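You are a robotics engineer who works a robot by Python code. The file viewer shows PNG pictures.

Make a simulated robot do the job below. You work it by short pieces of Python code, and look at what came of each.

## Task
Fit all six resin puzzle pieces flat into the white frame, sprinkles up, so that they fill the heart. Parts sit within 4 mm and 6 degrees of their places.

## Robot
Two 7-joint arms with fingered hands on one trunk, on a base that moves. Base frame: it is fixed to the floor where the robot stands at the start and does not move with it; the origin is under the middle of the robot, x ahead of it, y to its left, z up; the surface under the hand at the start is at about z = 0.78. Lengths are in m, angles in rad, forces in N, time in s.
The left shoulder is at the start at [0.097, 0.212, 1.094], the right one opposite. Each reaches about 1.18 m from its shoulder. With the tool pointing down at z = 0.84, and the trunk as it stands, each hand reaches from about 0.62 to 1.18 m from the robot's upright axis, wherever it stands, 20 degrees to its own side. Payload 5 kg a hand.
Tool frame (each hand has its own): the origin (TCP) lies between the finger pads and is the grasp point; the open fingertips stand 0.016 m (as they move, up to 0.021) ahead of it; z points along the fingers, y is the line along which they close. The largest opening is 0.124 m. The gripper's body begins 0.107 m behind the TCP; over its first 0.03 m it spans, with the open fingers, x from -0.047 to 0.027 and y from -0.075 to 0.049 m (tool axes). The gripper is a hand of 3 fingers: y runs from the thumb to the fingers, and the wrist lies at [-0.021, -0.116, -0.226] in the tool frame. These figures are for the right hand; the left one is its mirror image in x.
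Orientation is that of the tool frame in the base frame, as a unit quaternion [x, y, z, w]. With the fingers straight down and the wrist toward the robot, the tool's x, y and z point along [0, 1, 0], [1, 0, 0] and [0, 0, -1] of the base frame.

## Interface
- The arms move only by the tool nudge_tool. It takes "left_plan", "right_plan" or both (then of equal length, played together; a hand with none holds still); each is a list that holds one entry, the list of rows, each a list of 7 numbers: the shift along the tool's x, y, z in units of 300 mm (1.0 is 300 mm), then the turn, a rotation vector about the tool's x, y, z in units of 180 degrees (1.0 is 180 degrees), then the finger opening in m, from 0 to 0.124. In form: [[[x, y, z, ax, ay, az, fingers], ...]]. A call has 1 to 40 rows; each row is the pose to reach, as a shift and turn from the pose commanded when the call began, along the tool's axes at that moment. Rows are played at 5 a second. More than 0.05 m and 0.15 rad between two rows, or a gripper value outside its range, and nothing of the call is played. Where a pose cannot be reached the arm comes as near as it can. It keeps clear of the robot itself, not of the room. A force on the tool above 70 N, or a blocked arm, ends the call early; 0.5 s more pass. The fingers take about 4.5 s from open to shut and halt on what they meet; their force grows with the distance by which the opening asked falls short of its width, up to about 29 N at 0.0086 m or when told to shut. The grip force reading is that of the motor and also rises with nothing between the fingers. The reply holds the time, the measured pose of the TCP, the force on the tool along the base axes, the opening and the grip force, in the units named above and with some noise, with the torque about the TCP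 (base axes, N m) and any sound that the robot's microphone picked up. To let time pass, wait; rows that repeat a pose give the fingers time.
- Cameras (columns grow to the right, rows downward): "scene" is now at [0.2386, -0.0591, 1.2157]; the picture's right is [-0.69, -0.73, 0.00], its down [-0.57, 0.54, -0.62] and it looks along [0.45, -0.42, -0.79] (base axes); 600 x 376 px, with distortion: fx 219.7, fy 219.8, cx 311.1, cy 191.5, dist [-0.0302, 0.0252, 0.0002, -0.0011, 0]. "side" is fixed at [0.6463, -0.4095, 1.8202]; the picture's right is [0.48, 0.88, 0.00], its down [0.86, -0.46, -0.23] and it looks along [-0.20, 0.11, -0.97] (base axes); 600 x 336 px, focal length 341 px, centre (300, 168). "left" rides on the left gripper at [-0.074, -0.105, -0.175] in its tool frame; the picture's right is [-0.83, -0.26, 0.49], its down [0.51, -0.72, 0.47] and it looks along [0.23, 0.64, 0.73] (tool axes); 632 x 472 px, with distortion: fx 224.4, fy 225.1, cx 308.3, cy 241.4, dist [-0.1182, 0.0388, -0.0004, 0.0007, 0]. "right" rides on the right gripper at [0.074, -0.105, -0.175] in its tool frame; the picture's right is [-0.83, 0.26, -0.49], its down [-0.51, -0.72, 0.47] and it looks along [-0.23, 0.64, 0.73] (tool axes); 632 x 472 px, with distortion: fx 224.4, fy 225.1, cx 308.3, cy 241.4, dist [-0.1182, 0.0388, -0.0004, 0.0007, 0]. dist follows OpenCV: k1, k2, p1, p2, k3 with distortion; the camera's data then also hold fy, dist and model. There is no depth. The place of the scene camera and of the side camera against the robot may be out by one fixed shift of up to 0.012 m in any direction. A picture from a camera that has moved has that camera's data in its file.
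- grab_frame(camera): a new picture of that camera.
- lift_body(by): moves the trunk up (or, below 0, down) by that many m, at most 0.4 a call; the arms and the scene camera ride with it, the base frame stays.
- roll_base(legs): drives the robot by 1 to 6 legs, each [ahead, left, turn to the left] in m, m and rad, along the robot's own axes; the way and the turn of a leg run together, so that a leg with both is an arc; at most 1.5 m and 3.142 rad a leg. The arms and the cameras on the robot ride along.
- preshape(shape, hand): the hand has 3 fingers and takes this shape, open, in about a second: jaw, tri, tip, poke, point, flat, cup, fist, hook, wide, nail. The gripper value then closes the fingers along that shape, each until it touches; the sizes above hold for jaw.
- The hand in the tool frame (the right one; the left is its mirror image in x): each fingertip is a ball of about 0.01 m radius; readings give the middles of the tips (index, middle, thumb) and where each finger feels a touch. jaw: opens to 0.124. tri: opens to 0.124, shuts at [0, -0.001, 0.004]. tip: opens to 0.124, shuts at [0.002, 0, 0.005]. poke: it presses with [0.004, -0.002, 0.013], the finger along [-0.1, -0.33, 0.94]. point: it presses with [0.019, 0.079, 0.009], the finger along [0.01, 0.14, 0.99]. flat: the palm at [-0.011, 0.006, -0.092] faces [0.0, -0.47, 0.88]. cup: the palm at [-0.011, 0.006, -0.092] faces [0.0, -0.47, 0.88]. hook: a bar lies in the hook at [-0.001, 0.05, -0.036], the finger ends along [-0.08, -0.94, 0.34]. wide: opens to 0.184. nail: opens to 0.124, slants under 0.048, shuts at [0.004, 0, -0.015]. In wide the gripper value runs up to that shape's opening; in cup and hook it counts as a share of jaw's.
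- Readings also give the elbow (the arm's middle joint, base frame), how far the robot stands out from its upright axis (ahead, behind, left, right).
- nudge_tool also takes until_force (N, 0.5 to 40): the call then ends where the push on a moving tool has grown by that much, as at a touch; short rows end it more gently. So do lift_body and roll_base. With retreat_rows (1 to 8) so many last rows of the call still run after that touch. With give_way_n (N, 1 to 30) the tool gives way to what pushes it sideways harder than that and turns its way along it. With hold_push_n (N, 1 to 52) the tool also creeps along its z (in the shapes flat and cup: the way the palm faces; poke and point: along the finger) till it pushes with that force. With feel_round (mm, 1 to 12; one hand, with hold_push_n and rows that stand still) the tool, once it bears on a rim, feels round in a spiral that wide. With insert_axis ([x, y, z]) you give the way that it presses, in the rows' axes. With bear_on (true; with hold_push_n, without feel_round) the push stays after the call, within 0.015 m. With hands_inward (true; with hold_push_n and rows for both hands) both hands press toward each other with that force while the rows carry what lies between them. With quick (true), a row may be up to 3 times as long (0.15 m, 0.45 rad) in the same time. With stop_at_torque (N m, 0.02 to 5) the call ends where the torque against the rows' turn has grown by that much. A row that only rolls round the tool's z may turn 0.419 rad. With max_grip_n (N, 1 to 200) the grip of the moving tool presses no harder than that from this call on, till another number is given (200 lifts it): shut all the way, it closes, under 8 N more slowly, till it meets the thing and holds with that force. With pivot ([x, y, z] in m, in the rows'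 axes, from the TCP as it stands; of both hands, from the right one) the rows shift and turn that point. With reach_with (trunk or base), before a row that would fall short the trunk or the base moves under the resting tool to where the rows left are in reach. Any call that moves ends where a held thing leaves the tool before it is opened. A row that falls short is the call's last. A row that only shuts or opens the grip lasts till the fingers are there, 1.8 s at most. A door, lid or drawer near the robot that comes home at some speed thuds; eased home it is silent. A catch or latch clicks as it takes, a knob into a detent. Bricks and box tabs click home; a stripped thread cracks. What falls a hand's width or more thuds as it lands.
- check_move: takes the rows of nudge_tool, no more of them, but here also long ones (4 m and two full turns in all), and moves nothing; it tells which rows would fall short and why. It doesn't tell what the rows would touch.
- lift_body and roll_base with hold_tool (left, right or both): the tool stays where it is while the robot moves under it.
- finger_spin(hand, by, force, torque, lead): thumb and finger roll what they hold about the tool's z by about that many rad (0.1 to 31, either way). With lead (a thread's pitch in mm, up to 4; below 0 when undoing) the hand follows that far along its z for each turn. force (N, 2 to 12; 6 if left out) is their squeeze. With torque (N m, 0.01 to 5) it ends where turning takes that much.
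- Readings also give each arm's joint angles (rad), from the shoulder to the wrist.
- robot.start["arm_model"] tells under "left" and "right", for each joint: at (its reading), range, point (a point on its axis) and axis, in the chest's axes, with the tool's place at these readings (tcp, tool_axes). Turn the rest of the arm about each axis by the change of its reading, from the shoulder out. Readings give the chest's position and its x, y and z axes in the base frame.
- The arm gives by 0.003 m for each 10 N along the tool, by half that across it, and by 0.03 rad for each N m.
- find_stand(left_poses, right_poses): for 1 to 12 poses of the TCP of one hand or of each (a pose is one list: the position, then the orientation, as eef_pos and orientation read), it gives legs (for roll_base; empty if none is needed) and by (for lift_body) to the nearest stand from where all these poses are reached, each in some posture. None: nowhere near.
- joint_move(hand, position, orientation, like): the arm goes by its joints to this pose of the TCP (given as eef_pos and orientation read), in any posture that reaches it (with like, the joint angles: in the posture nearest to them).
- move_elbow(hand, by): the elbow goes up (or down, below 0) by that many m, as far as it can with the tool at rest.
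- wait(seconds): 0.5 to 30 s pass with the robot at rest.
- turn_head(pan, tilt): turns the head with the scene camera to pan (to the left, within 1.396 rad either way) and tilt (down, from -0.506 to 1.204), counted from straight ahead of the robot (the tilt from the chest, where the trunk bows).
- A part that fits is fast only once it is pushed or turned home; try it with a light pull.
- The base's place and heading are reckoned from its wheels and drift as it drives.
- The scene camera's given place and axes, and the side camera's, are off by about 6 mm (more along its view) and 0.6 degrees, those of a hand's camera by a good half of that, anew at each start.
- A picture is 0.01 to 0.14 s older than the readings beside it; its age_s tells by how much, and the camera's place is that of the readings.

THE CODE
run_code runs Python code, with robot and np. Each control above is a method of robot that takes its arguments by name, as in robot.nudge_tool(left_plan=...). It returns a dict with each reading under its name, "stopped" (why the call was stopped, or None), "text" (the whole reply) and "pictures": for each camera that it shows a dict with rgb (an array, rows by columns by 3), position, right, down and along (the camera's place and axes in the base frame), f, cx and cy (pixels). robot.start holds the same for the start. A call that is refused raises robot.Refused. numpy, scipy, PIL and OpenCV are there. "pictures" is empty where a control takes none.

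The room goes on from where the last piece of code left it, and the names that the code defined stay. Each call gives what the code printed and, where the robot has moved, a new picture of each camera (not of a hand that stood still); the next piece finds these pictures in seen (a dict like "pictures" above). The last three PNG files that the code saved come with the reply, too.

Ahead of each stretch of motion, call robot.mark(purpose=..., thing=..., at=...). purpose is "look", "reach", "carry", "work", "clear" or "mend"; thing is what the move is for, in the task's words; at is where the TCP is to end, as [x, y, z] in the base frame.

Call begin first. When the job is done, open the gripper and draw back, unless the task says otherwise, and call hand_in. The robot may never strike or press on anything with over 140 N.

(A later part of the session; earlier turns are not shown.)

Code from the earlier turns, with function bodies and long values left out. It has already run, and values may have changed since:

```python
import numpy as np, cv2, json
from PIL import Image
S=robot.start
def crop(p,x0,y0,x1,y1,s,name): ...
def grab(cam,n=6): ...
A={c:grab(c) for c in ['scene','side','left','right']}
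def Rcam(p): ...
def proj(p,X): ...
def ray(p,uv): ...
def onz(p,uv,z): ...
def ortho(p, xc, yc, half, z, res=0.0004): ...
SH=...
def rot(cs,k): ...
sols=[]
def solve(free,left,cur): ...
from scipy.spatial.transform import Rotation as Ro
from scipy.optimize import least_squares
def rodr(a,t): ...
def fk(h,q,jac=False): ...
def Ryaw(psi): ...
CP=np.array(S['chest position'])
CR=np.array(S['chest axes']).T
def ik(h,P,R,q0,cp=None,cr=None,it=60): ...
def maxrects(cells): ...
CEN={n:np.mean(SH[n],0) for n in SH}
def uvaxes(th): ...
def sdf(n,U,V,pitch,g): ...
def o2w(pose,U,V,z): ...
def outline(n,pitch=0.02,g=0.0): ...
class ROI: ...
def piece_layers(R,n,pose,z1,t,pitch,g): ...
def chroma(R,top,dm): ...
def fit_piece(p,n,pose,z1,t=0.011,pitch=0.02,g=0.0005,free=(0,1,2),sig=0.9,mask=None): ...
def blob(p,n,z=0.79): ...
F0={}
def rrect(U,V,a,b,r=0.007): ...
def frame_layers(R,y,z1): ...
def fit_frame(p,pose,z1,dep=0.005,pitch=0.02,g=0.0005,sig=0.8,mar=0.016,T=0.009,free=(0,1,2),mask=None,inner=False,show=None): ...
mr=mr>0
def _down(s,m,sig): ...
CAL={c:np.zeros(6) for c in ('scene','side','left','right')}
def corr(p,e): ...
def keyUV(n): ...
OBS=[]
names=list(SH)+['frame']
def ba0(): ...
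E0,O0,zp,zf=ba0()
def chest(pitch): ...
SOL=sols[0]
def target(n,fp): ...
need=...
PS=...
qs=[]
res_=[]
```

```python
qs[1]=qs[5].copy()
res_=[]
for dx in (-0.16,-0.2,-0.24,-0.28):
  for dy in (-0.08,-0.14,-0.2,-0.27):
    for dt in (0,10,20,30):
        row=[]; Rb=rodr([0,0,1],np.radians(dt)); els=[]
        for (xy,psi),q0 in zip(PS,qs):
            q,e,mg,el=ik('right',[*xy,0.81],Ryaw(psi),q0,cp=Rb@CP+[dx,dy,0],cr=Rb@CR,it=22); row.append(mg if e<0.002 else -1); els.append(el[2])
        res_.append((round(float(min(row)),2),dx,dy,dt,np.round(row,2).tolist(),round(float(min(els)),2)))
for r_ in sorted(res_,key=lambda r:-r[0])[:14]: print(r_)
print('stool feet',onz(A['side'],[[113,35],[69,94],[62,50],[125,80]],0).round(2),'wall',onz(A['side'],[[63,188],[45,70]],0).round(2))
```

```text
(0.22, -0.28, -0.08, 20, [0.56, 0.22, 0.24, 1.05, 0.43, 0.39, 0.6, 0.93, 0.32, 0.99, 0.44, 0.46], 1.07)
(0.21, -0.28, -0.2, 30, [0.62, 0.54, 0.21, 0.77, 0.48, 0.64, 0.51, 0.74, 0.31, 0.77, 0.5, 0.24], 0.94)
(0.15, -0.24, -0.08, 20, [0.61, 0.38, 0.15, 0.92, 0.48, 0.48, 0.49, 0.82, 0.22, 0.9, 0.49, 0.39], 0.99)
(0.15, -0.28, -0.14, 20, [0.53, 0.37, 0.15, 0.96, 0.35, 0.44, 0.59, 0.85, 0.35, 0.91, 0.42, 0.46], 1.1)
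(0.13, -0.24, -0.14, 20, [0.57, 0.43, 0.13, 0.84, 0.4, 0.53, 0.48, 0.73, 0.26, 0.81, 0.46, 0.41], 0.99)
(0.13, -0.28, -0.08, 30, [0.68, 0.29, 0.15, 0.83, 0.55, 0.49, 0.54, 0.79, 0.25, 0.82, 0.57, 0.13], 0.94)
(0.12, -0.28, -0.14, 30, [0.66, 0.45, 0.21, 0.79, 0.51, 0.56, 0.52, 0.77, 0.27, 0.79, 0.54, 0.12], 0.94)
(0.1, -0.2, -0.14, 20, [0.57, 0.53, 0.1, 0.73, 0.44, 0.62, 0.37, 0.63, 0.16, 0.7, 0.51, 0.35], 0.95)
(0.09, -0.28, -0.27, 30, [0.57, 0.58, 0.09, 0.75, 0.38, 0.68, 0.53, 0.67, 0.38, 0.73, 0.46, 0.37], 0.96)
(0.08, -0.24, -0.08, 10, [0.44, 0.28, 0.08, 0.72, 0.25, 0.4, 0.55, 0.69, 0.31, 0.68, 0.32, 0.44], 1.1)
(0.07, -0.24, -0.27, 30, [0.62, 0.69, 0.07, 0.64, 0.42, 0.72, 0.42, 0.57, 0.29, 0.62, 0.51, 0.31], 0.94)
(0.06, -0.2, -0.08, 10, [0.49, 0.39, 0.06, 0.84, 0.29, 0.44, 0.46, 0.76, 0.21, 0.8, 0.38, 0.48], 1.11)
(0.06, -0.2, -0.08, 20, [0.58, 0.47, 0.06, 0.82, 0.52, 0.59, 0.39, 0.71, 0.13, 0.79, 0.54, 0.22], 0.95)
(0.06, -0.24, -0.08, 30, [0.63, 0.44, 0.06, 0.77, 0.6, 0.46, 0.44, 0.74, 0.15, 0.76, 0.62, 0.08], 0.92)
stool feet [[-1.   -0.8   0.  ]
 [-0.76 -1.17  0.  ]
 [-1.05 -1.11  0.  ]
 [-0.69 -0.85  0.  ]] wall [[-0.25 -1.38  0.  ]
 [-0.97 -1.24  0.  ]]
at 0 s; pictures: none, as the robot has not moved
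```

```python
def rows_from(P0_,R0_,poses):
    return [[*(R0_.T@(np.array(P)-P0_)/0.3).tolist(),*(Ro.from_matrix(R0_.T@R).as_rotvec()/np.pi).tolist(),float(w)] for P,R,w in poses]
def meas(r,h='right'): return np.array(r[h+'_eef_pos']),Ro.from_quat(r[h+'_orientation']).as_matrix()
for dx,dy,dt in ((-0.29,-0.14,22),(-0.30,-0.14,24),(-0.31,-0.17,26),(-0.29,-0.11,22),(-0.33,-0.2,28)):
    Rb=rodr([0,0,1],np.radians(dt)); row=[];els=[]
    for (xy,psi),q0 in zip(PS,qs):
        q,e,mg,el=ik('right',[*xy,0.81],Ryaw(psi),q0,cp=Rb@CP+[dx,dy,0],cr=Rb@CR,it=30); row.append(mg if e<0.002 else -1); els.append(el[2])
    print(dx,dy,dt,np.round(row,2),min(els))
dx,dy,dt=-0.30,-0.14,24; Rb=rodr([0,0,1],np.radians(dt))
virt=lambda xy,z,psi:(Rb.T@(np.array([*xy,z])-[dx,dy,0]),Ryaw(psi-dt),0.06)
for i in range(6):
    (a,pa),(b,pb)=PS[2*i],PS[2*i+1]
    poses=[virt(a,0.87,pa),virt(a,0.80,pa),virt(a,0.87,pa),virt((a+b)/2,0.88,(pa+pb)/2),virt(b,0.87,pb),virt(b,0.805,pb)]
    r=robot.check_move(right_plan=[rows_from(*meas(S),poses)]); print(need[i],r['text'])
print(r.keys())
```

```text
-0.29 -0.14 22 [0.55 0.36 0.18 0.98 0.38 0.43 0.6  0.87 0.36 0.94 0.43 0.49] 1.0603993484363294
-0.3 -0.14 24 [0.56 0.35 0.22 0.99 0.42 0.43 0.61 0.89 0.37 0.96 0.45 0.48] 1.029828103085844
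-0.31 -0.17 26 [0.56 0.36 0.2  0.94 0.41 0.45 0.62 0.87 0.4  0.95 0.44 0.47] 1.0144551184809896
-0.29 -0.11 22 [0.56 0.29 0.23 1.03 0.43 0.4  0.61 0.91 0.34 0.99 0.45 0.49] 1.0457041117073256
-0.33 -0.2 28 [0.54 0.35 0.19 0.95 0.39 0.45 0.63 0.89 0.45 0.96 0.42 0.47] 1.0223581410797247
('blue', 104.6, 81.5) every row is in reach
right fingertips at the last pose, as now bent (base frame): [[0.66, -0.785, 0.8], [0.681, -0.798, 0.799], [0.59, -0.911, 0.802]]
('orange', -53, -8.5) every row is in reach
right fingertips at the last pose, as now bent (base frame): [[0.713, -0.851, 0.8], [0.7, -0.873, 0.799], [0.587, -0.782, 0.802]]
('yellow', 101.3, 81.5) every row is in reach
right fingertips at the last pose, as now bent (base frame): [[0.644, -0.745, 0.8], [0.665, -0.758, 0.799], [0.574, -0.871, 0.802]]
('purple', 107.4, -8.5) every row is in reach
right fingertips at the last pose, as now bent (base frame): [[0.733, -0.789, 0.8], [0.72, -0.811, 0.799], [0.608, -0.72, 0.802]]
('teal', 14, -8.5) every row is in reach
right fingertips at the last pose, as now bent (base frame): [[0.732, -0.822, 0.8], [0.719, -0.843, 0.799], [0.606, -0.752, 0.802]]
('pink', 101.4, -98.5) every row is in reach
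right fingertips at the last pose, as now bent (base frame): [[0.577, -0.837, 0.8], [0.555, -0.824, 0.799], [0.646, -0.712, 0.802]]
dict_keys(['stopped', 'text', 'every row is in reach', 'right fingertips at the last pose, as now bent (base frame)', 'pictures'])
at 0 s; pictures: scene, side
```

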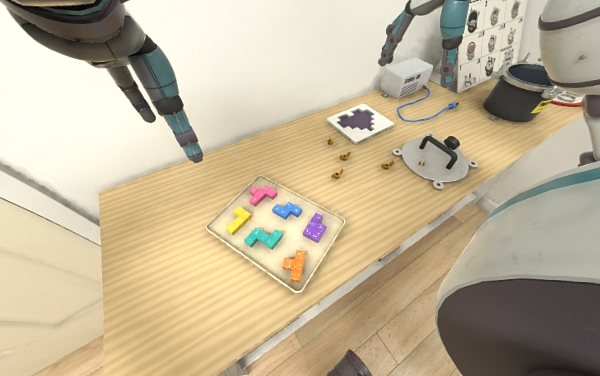

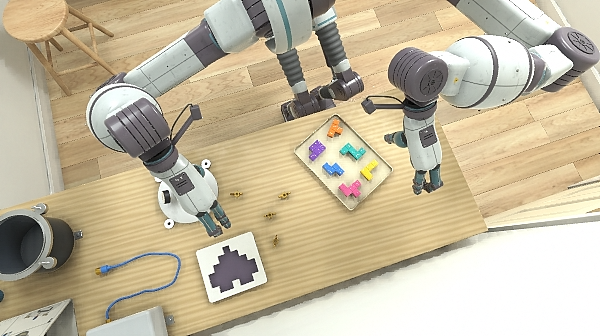

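```python
th=np.radians(24); al=rodr([0,0,1],-th/2)[:2,:2]@np.array([-0.30,-0.14])/(2*np.sin(th/2)/th)
robot.mark(purpose="reach",thing="blue puzzle piece",at=[0.488,-0.206,0.80])
r=robot.roll_base(legs=[[float(al[0]),float(al[1]),float(th)]])
print(r['text']); R1=r
```

```text
clock: 2.6
left_eef_pos: [0.2834, 0.0068, 1.0199]
left_orientation: [0.551, 0.834, 0.0, -0.001]
left_wrist_force: [-1.0, 0.0, 0.3]
left_wrist_torque: [-0.03, -0.01, 0.02]
left_width: 0.1238
left_gripper_force: 0.2
left_shape: jaw
left_fingertips: [[-0.0087, 0.0712, 0.0032], [0.0164, 0.0715, 0.005], [0.0004, -0.0716, 0.0017]]
left_joint angles: [2.162, 0.33, -1.173, 2.159, 1.075, -2.011, 1.587]
left_elbow: [0.087, 0.3884, 1.0912]
right_eef_pos: [0.3265, -0.4634, 1.0224]
right_orientation: [0.551, 0.835, 0.0, 0.0]
right_wrist_force: [0.7, 0.7, 0.9]
right_wrist_torque: [0.03, 0.02, 0.0]
right_width: 0.1236
right_gripper_force: 0.0
right_shape: jaw
right_fingertips: [[0.0087, 0.0711, 0.0043], [-0.0162, 0.0717, 0.0045], [-0.0002, -0.0716, 0.0025]]
right_joint angles: [0.241, 1.126, 1.152, 2.278, 1.45, -1.775, 0.298]
right_elbow: [0.0002, -0.7242, 0.9248]
trunk travel left (down, up): [-0.283, 0.281]
robot x, y, heading: [-0.3012, -0.1417, 0.397]
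stands out: [0.689, 0.297, 0.419, 0.738]
chest position: [-0.2239, -0.1075, 1.1038]
chest axes: [[0.7466, 0.3178, -0.5844], [-0.3917, 0.9201, 0.0], [0.5377, 0.2289, 0.8114]]
head pan, tilt: [-0.756, 0.904]
at 3 s; pictures: scene, right, left, side
```

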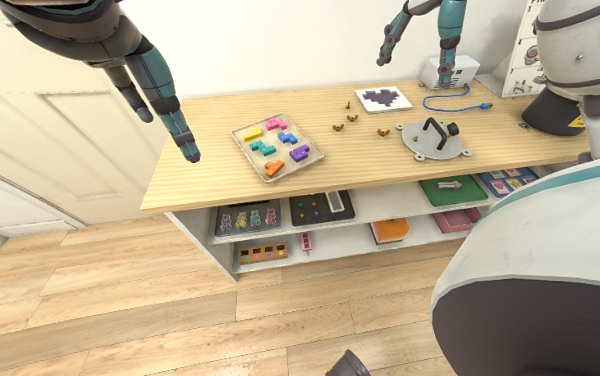

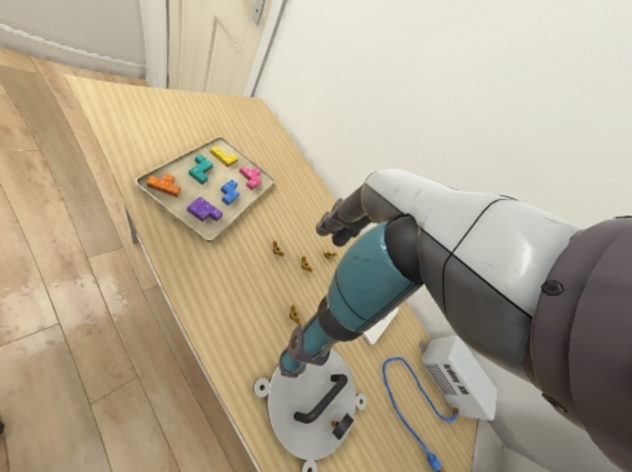

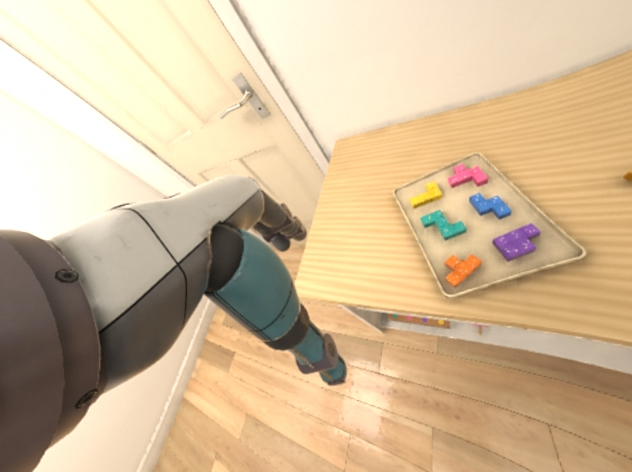

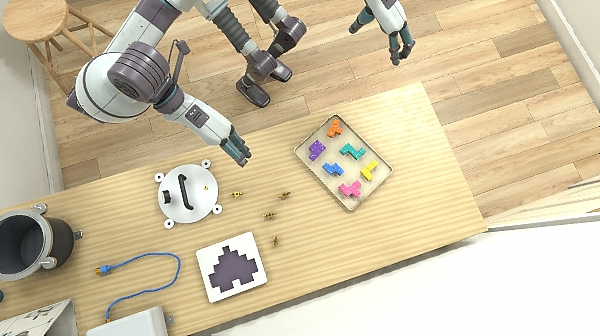

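```python
B={c:grab(c) for c in ['scene','side','left','right']}
print(B['side']['position'],B['side']['right'])
CAL=dict(E0); OB=dict(O0)
def blob2(p,n,pose,z):
    o=ortho(p,pose[0],pose[1],0.06,z,0.001); h=cv2.cvtColor(o,cv2.COLOR_RGB2HSV).astype(int)
    hc={'yellow':25,'pink':169,'teal':86,'blue':107,'purple':137,'orange':14}[n]
    m=(abs(h[...,0]-hc)<6)&(h[...,1]>(150 if n in('yellow','orange') else 90))
    k,lab,st,ce=cv2.connectedComponentsWithStats(m.astype(np.uint8))
    i=1+np.argmax(st[1:,4]); return np.array([pose[0]+0.06-(ce[i][1]+.5)*0.001,pose[1]+0.06-(ce[i][0]+.5)*0.001,pose[2]])
for c in ('scene','left','right'):
    p=corr(B[c],CAL[c])
    for n in SH:
        x,e,co=fit_piece(p,n,blob2(p,n,OB[n],zp-0.004),zp,t=0.0125,free=(0,1,2,5),sig=1.2)
        print(c,n,((x[:2]-OB[n][:2])*1000).round(1),np.degrees(x[2]-OB[n][2]).round(1),(x[5]*1000).round(2),e.round(3))
        OBS.append((c,B[c],n,proj(p,o2w(x,*keyUV(n),zp)),0.4,1))
p=corr(B['scene'],CAL['scene'])
x,e,co=fit_frame(p,OB['frame'],zf,dep=0.0065,g=-0.0003,free=(0,1,2,4),sig=0.4,T=0.011); s=x[4]/0.02
print(((x[:2]-OB['frame'][:2])*1000).round(1),np.degrees(x[2]),s)
U,V=keyUV('frame'); OBS.append(('scene',B['scene'],'frame',proj(p,o2w(x,U*s,V*s,zf)),0.2,1))
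def ba(verbose=True):
    global CAL,OB,zp,zf,OFF
    def un(v): return {c:v[6*i:6*i+6] for i,c in enumerate(CAL)},{n:v[24+3*i:27+3*i] for i,n in enumerate(names)},v[45],v[46],v[47:50]
    def res(v):
        E,O,zp_,zf_,off=un(v); r=[]; Rz=rodr([0,0,1],off[2])
        for c,p,n,uv,sg,st in OBS:
            X=o2w(O[n],*keyUV(n),zf_ if n=='frame' else zp_)
            if st==0: X=X@Rz.T+[off[0],off[1],0]
            r.append(((proj(corr(p,E[c]),X)-uv)/sg).ravel())
        for c in E: r.append(E[c]/(np.array([.006,.006,.008,.008,.008,.008]) if c in('scene','side') else np.array([.002,.002,.003,.0045,.0045,.0045])))
        r.append(off/0.02)
        return np.concatenate(r)
    v=np.r_[np.concatenate([CAL[c] for c in CAL]),np.concatenate([OB[n] for n in names]),zp,zf,0,0,0]
    r=least_squares(res,v,x_scale=1e-3,loss='soft_l1'); sd=np.sqrt(np.diag(np.linalg.inv(r.jac.T@r.jac)))
    CAL,OB,zp,zf,OFF=un(r.x)
    if verbose:
        print('rms',np.std(r.fun).round(2),'sd',(sd[24:26]*1000).round(1),(sd[42:47]*1000).round(1),'off',OFF.round(4))
        for c in CAL: print(c,(CAL[c][:3]*1000).round(1),np.degrees(CAL[c][3:]).round(2))
        for n in OB: print(n,OB[n][:2].round(4),np.degrees(OB[n][2]).round(1))
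        print('zp,zf',zp.round(4),zf.round(4))
ba()
```

```text
[ 0.6463 -0.4094  1.8202] [0.4762 0.8793 0.    ]
scene yellow [ 2.3 -6.4] -0.7 0.48 0.045
scene pink [ 2.4 -6.3] -1.0 0.2 0.061
scene teal [ 2.5 -5.1] -0.7 0.98 0.043
scene blue [ 1.6 -4.6] -1.6 0.59 0.031
scene purple [ 0. -4.] 0.9 0.34 0.038
scene orange [ 1.3 -3.2] -0.7 0.55 0.06
left yellow [ 0.1 -9.4] -1.7 0.62 0.06
left pink [-0.7 -9.7] -1.1 0.48 0.046
left teal [ 0.3 -8.2] -0.1 0.78 0.044
left blue [-1.3 -8.3] -0.9 0.28 0.031
left purple [-1.5 -7.5] -0.9 0.51 0.037
left orange [-0.2 -7. ] -0.5 0.43 0.066
right yellow [ 1.  -8.6] -0.5 1.32 0.047
right pink [ 0.3 -8.8] -0.8 0.98 0.039
right teal [ 0.9 -8.3] -0.3 1.18 0.037
right blue [-0.3 -8.5] -1.2 0.92 0.031
right purple [-0.8 -7.7] -0.1 0.79 0.035
right orange [ 0.4 -7.3] -1.2 0.91 0.052
[-4.3 -7.3] -9.188149948792043 1.0148237780474771
rms 0.67 sd [2.5 2.8] [2.8 2.9 4.1 2.4 2.4] off [-0.0036  0.0011  0.0126]
scene [-6.8 -6.6 -6.1] [-0.15  0.08 -0.24]
side [-1.6  5.8  5.3] [-0.01  0.18  0.14]
left [-1.  -1.5  0.3] [ 0.01 -0.31 -0.26]
right [-1.1  5.6 -1.1] [-0.12 -0.25  0.04]
yellow [ 0.5458 -0.1192] 10.6
pink [ 0.5704 -0.1988] 10.7
teal [ 0.4694 -0.1328] 13.7
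blue [ 0.4895 -0.2145] 13.9
purple [ 0.4108 -0.2297] 16.8
orange [ 0.378  -0.1438] 36.4
frame [ 0.5929 -0.6162] -9.4
zp,zf 0.7984 0.7972
at 3 s; pictures: none, as the robot has not moved
```

```python
from scipy.spatial.transform import Slerp
CMD={h:meas(R1,h) for h in ('left','right')}; WID={'left':0.124,'right':0.124}
def yaw_of(R): return np.degrees(np.arctan2(R[1,1],R[0,1]))
def bez(pts,t):
    pts=[np.array(p,float) for p in pts]
    while len(pts)>1: pts=[a+(b-a)*t for a,b in zip(pts,pts[1:])]
    return pts[0]
def ease(n):
    v=np.minimum(1,np.minimum(np.arange(1,n+1),np.arange(n,0,-1))/3.); return np.cumsum(v)/v.sum()
def curve(ctrl,n=None,step=0.042,dang=0.135):
    # ctrl: control points (x,y,z,psi,w) of one smooth curve
    T=np.linspace(0,1,300); C=np.array([bez(ctrl,t) for t in T])
    ds=np.maximum(np.linalg.norm(np.diff(C[:,:3],axis=0),axis=1)/step,abs(np.radians(np.diff(C[:,3])))/dang)+1e-9; s=np.r_[0,np.cumsum(ds)]
    if n is None: n=int(np.ceil(s[-1]))+2
    out=[bez(ctrl,t) for t in np.interp(ease(n)*s[-1],s,T)]
    return [(o[:3],Ryaw(o[3]),o[4]) for o in out]
def cur(h='right'): return np.r_[CMD[h][0],yaw_of(CMD[h][1]),WID[h]]
def brief(r,h='right'):
    P,R=meas(r,h); e=Ro.from_matrix(R@CMD[h][1].T).as_rotvec()
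    print('t',r['clock'],'stop',r['stopped'],'pos',P,'yaw %.2f'%yaw_of(R),'err mm',((P-CMD[h][0])*1000).round(1),'deg',np.degrees(e).round(2),'F',r[h+'_wrist_force'],'w',r[h+'_width'],'gf',r[h+'_gripper_force'])
    print('   tips',r[h+'_fingertips'],'elbow',r[h+'_elbow'],'q',r[h+'_joint angles'],{k:v for k,v in r.items() if k not in S})
LAST=R1
def go(right=None,left=None,**kw):
    global LAST
    a={}
    if right: a['right_plan']=[rows_from(*CMD['right'],right)]
    if left: a['left_plan']=[rows_from(*CMD['left'],left)]
    r=robot.nudge_tool(**a,**kw); LAST=r
    for h,ps in (('right',right),('left',left)):
        if ps:
            CMD[h]=(np.array(ps[-1][0],float),ps[-1][1]); WID[h]=float(ps[-1][2])
            if r['stopped']: CMD[h]=(meas(r,h)[0],CMD[h][1])
            brief(r,h)
    return r
robot.mark(purpose="reach",thing="blue puzzle piece",at=[*OB['blue'][:2].tolist(),0.803])
r=robot.preshape(shape='tip',hand='right'); brief(r)
a=cur(); b=np.r_[OB['blue'][:2],0.85,np.degrees(OB['blue'][2])+90,0.062]
m=b.copy(); m[2]=0.95
pr=curve([a,m,b],n=15)
Rb=rodr([0,0,1],np.radians(23)); lp=Rb@[0.56,0.30,1.02]+[-0.30,-0.14,0]
pl=curve([cur('left'),np.r_[lp,cur('left')[3],0.124]],n=15)
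print(lp, robot.check_move(right_plan=[rows_from(*CMD['right'],pr)],left_plan=[rows_from(*CMD['left'],pl)])['text'])
```

```text
t 3.5 stop None pos [ 0.3269 -0.4632  1.0221] yaw 23.16 err mm [ 0.4  0.2 -0.3] deg [0. 0. 0.] F [1.0, 0.6, -0.3] w 0.116 gf 0.0
   tips [[0.0005, 0.0715, 0.0024], [-0.0136, -0.0037, -0.0555], [-0.0002, -0.0716, 0.0025]] elbow [0.0002, -0.7242, 0.9248] q [0.241, 1.126, 1.154, 2.278, 1.45, -1.775, 0.298] {}
[0.09826338 0.35496089 1.02      ] every row is in reach
left fingertips at the last pose, as now bent (base frame): [[0.169, 0.375, 1.015], [0.16, 0.399, 1.014], [0.034, 0.328, 1.016]]
right fingertips at the last pose, as now bent (base frame): [[0.473, -0.145, 0.848], [0.505, -0.216, 0.906], [0.508, -0.284, 0.849]]
at 4 s; pictures: scene, right, side
```

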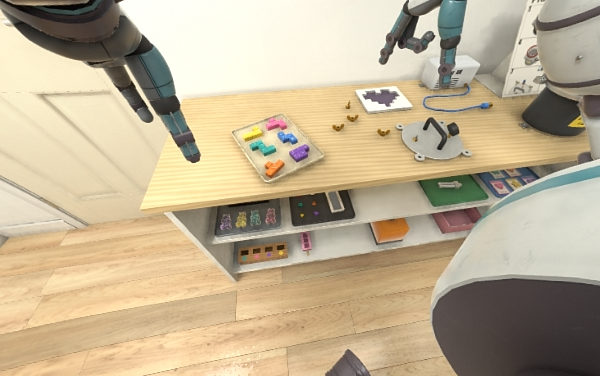

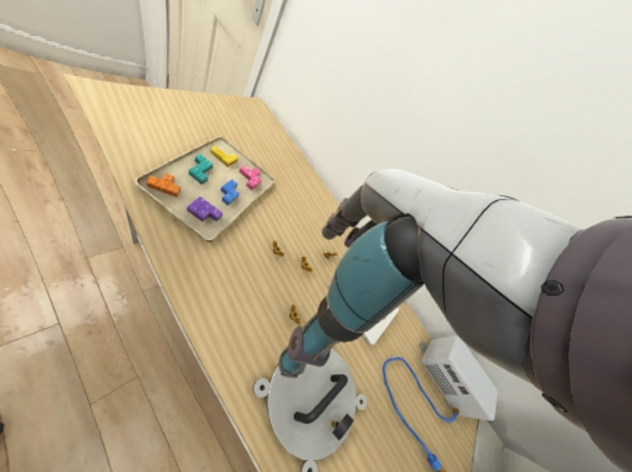

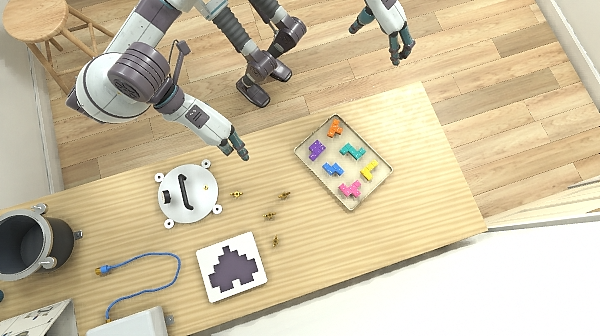

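```python
r=go(right=pr,left=pl)
def overlay(p,items,name,box=None,s=4):
    if box is None:
        uv=np.vstack([proj(p,X) for X,c in items]); box=[int(max(0,uv[:,0].min()-25)),int(max(0,uv[:,1].min()-25)),int(min(p['rgb'].shape[1],uv[:,0].max()+25)),int(min(p['rgb'].shape[0],uv[:,1].max()+25))]
        s=min(10,1200/max(box[2]-box[0],box[3]-box[1]))
    x0,y0,x1,y1=box; im=cv2.resize(np.ascontiguousarray(p['rgb'][y0:y1,x0:x1]),None,fx=s,fy=s,interpolation=cv2.INTER_CUBIC)
    for X,c in items:
        uv=((proj(p,X)-[x0,y0]+.5)*s-.5)*16
        cv2.polylines(im,[uv.astype(np.int32)],True,c,1,cv2.LINE_AA,4)
    if name: Image.fromarray(im).save(name)
    return im
def dense(ol,k=4): return np.vstack([np.linspace(a,b,k,endpoint=False) for a,b in zip(ol,np.roll(ol,-1,0))])
def wire(n,pose,z,g=0.0005):
    ol=dense(outline(n,0.02,g)); return o2w(pose,ol[:,0],ol[:,1],z)
def balls(p,r,rad=0.01):
    P,R=meas(r); out=[]
    for i in (0,2):
        c=P+R@np.array(r['right_fingertips'][i]); d=c-p['position']; d/=np.linalg.norm(d); a=np.cross(d,[0,0,1]); a/=np.linalg.norm(a); b=np.cross(d,a); t=np.linspace(0,2*np.pi,30)[:,None]
        out.append((c+rad*(a*np.cos(t)+b*np.sin(t)),(255,0,0)))
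    return out
H1=grab('right'); p=corr(H1,CAL['right'])
overlay(p,[(wire(n,OB[n],zp),(0,255,0)) for n in SH]+balls(p,r),'a.png')
p=corr(grab('scene'),CAL['scene']); overlay(p,[(wire('blue',OB['blue'],zp),(0,255,0))]+balls(p,r),'b.png');
```

```text
t 9.0 stop None pos [ 0.4913 -0.2141  0.8508] yaw 103.67 err mm [1.8 0.4 0.8] deg [ 0.21  0.14 -0.25] F [0.6, -0.4, -0.4] w 0.0605 gf 0.0
   tips [[0.0, 0.0402, 0.0052], [-0.013, -0.0037, -0.0571], [-0.0006, -0.0417, 0.0038]] elbow [0.225, -0.6041, 1.2064] q [-0.316, 2.023, 0.686, 1.684, 2.471, -0.974, -1.304] {"left joints allow a turn about the tool's z of": [4.014, -1.571], "right joints allow a turn about the tool's z of": [1.047, -2.269]}
t 9.0 stop None pos [0.0991 0.3563 1.0181] yaw 23.00 err mm [ 0.8  1.3 -1.9] deg [ 0.16  0.03 -0.1 ] F [-0.2, 0.3, -0.3] w 0.1238 gf 0.1
   tips [[-0.0087, 0.0712, 0.0032], [0.0164, 0.0715, 0.005], [0.0004, -0.0716, 0.0017]] elbow [-0.3705, 0.568, 1.1162] q [2.321, 1.396, -1.267, 2.423, 1.356, -1.497, 1.019] {"left joints allow a turn about the tool's z of": [4.014, -1.571], "right joints allow a turn about the tool's z of": [1.047, -2.269]}
at 9 s; pictures: scene, right, left, side, a.png, b.png
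```

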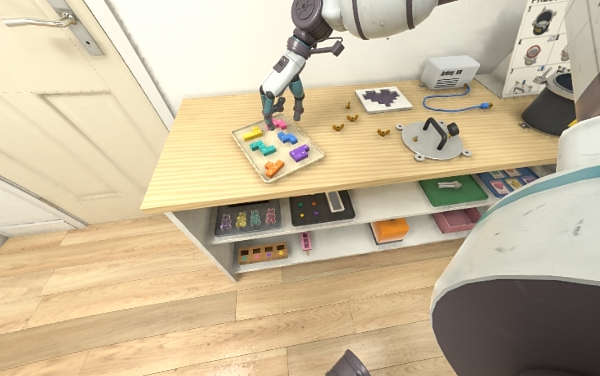

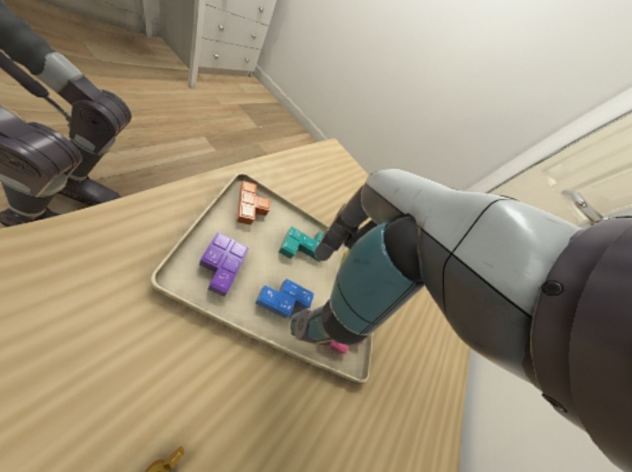

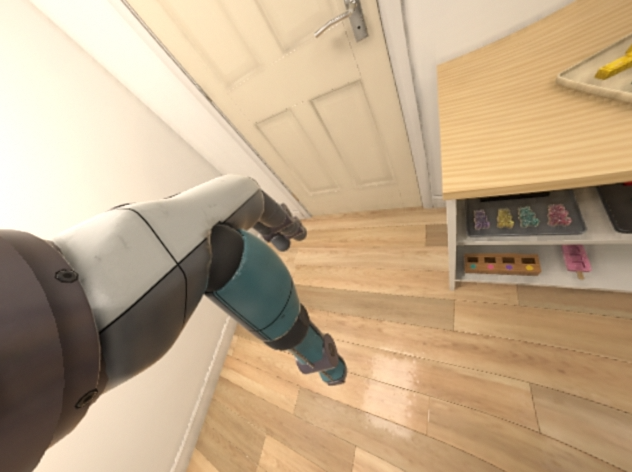

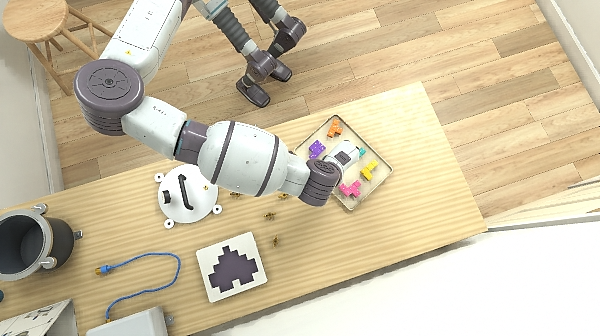

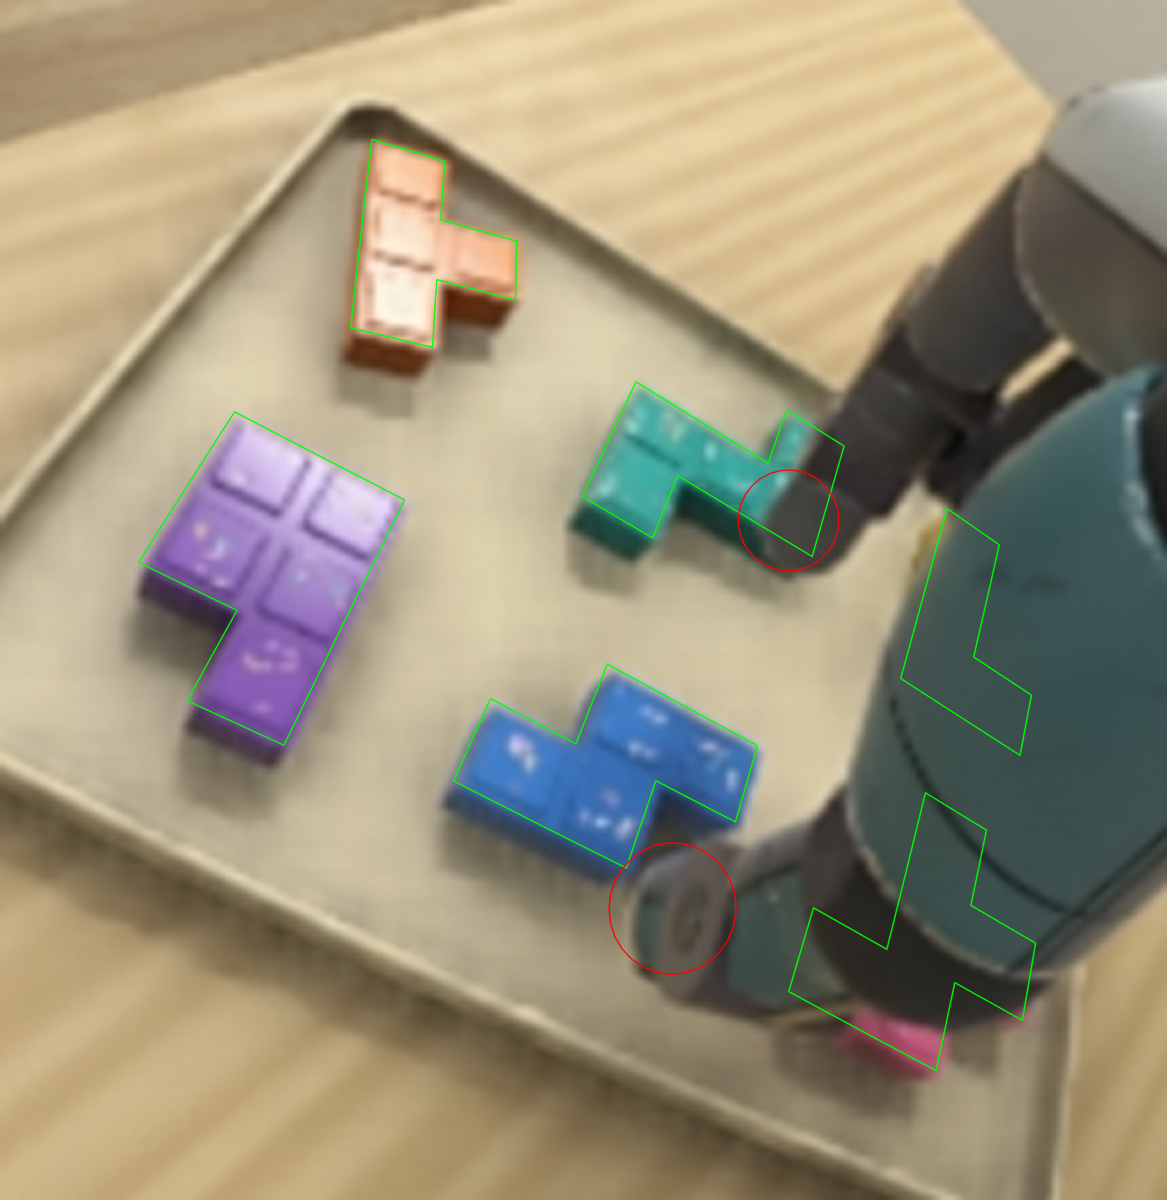

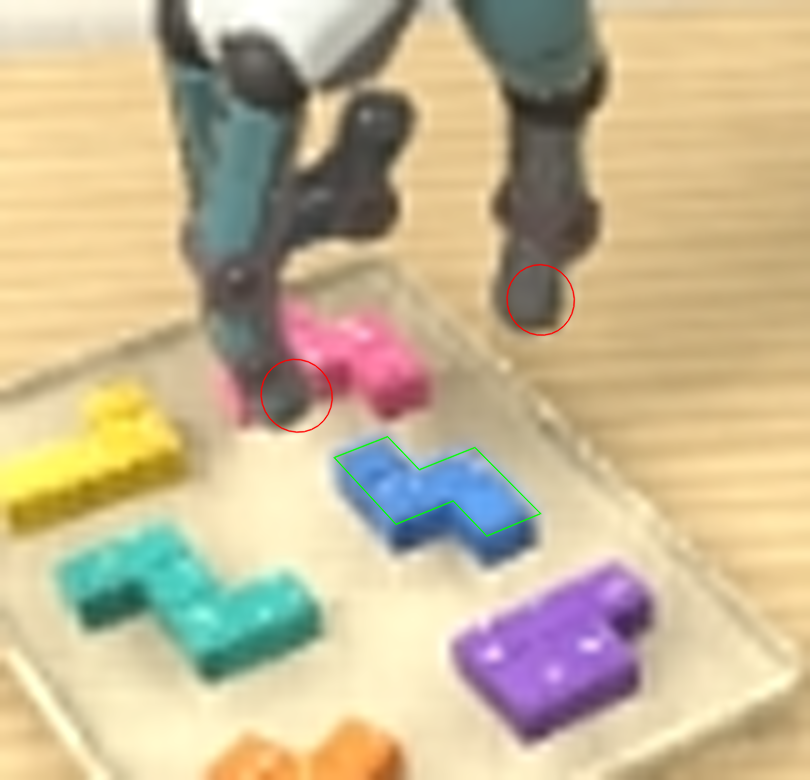

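```python
p=corr(H1,CAL['right'])
def fingermask(p,r,grow=0.0):
    # True where the picture is not hidden by the right hand's fingers
    m=np.ones(p['rgb'].shape[:2],np.uint8); bs=balls(p,r,0.0115+grow)
    a=proj(p,bs[0][0]); b=proj(p,bs[1][0])
    cv2.fillConvexPoly(m,cv2.convexHull(np.vstack([a,[[330,218],[365,180],[395,225]]]).astype(np.int32)),0)
    cv2.fillConvexPoly(m,cv2.convexHull(np.vstack([b,[[329,300],[340,346],[308,346]]]).astype(np.int32)),0)
    cv2.fillPoly(m,[np.array([[324,304],[331,280],[342,256],[360,230],[632,200],[632,472],[560,472],[420,295],[375,336],[340,346]])],0)
    return m>0
M1=fingermask(p,LAST)
for n in ('blue','purple','teal','orange'):
    x,e,co=fit_piece(p,n,OB[n],zp,t=0.012,free=(0,1,2,3,4,5,6),sig=1.2,mask=M1)
    print(n,((x[:2]-OB[n][:2])*1000).round(1),np.degrees(x[2]).round(1),'t,pitch,g',(x[3:6]*1000).round(2),'sig',x[6].round(2),'e',e.round(3),co.round(2))
crop(H1,190,225,325,325,10,'a.png')
Y=(H1['rgbf']@[0.299,0.587,0.114]); crop(np.clip(Y*1.3,0,255).astype(np.uint8),190,225,325,325,10,'b.png')
ps=[robot.grab_frame(camera='right')['pictures']['right'] for i in range(4)]
print([q['position'] for q in ps],[q['along'] for q in ps],np.std(ps[0]['rgb'].astype(float)-ps[1]['rgb']))
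```

```text
blue [ 1.2 -0.4] 13.9 t,pitch,g [13.07 19.96  0.36] sig 1.29 e 0.069 [ 1.01  0.32 -0.02]
purple [ 1.4 -0.7] 17.0 t,pitch,g [12.22 19.74  0.06] sig 1.32 e 0.074 [ 1.    0.23 -0.02]
teal [1.6 0.2] 14.6 t,pitch,g [12.28 20.26  0.89] sig 1.47 e 0.053 [ 1.08  0.37 -0.01]
orange [-0.4  4. ] 36.3 t,pitch,g [17.05 21.06  0.61] sig 1.09 e 0.445 [0.61 1.48 0.04]
[array([ 0.4477, -0.3338,  1.0248]), array([ 0.4477, -0.3338,  1.0248]), array([ 0.4477, -0.3338,  1.0248]), array([ 0.4477, -0.3338,  1.0248])] [array([ 0.0703,  0.6795, -0.7303]), array([ 0.0703,  0.6795, -0.7303]), array([ 0.0703,  0.6795, -0.7303]), array([ 0.0703,  0.6795, -0.7303])] 2.421223526789462
at 9 s; pictures: a.png, b.png
```

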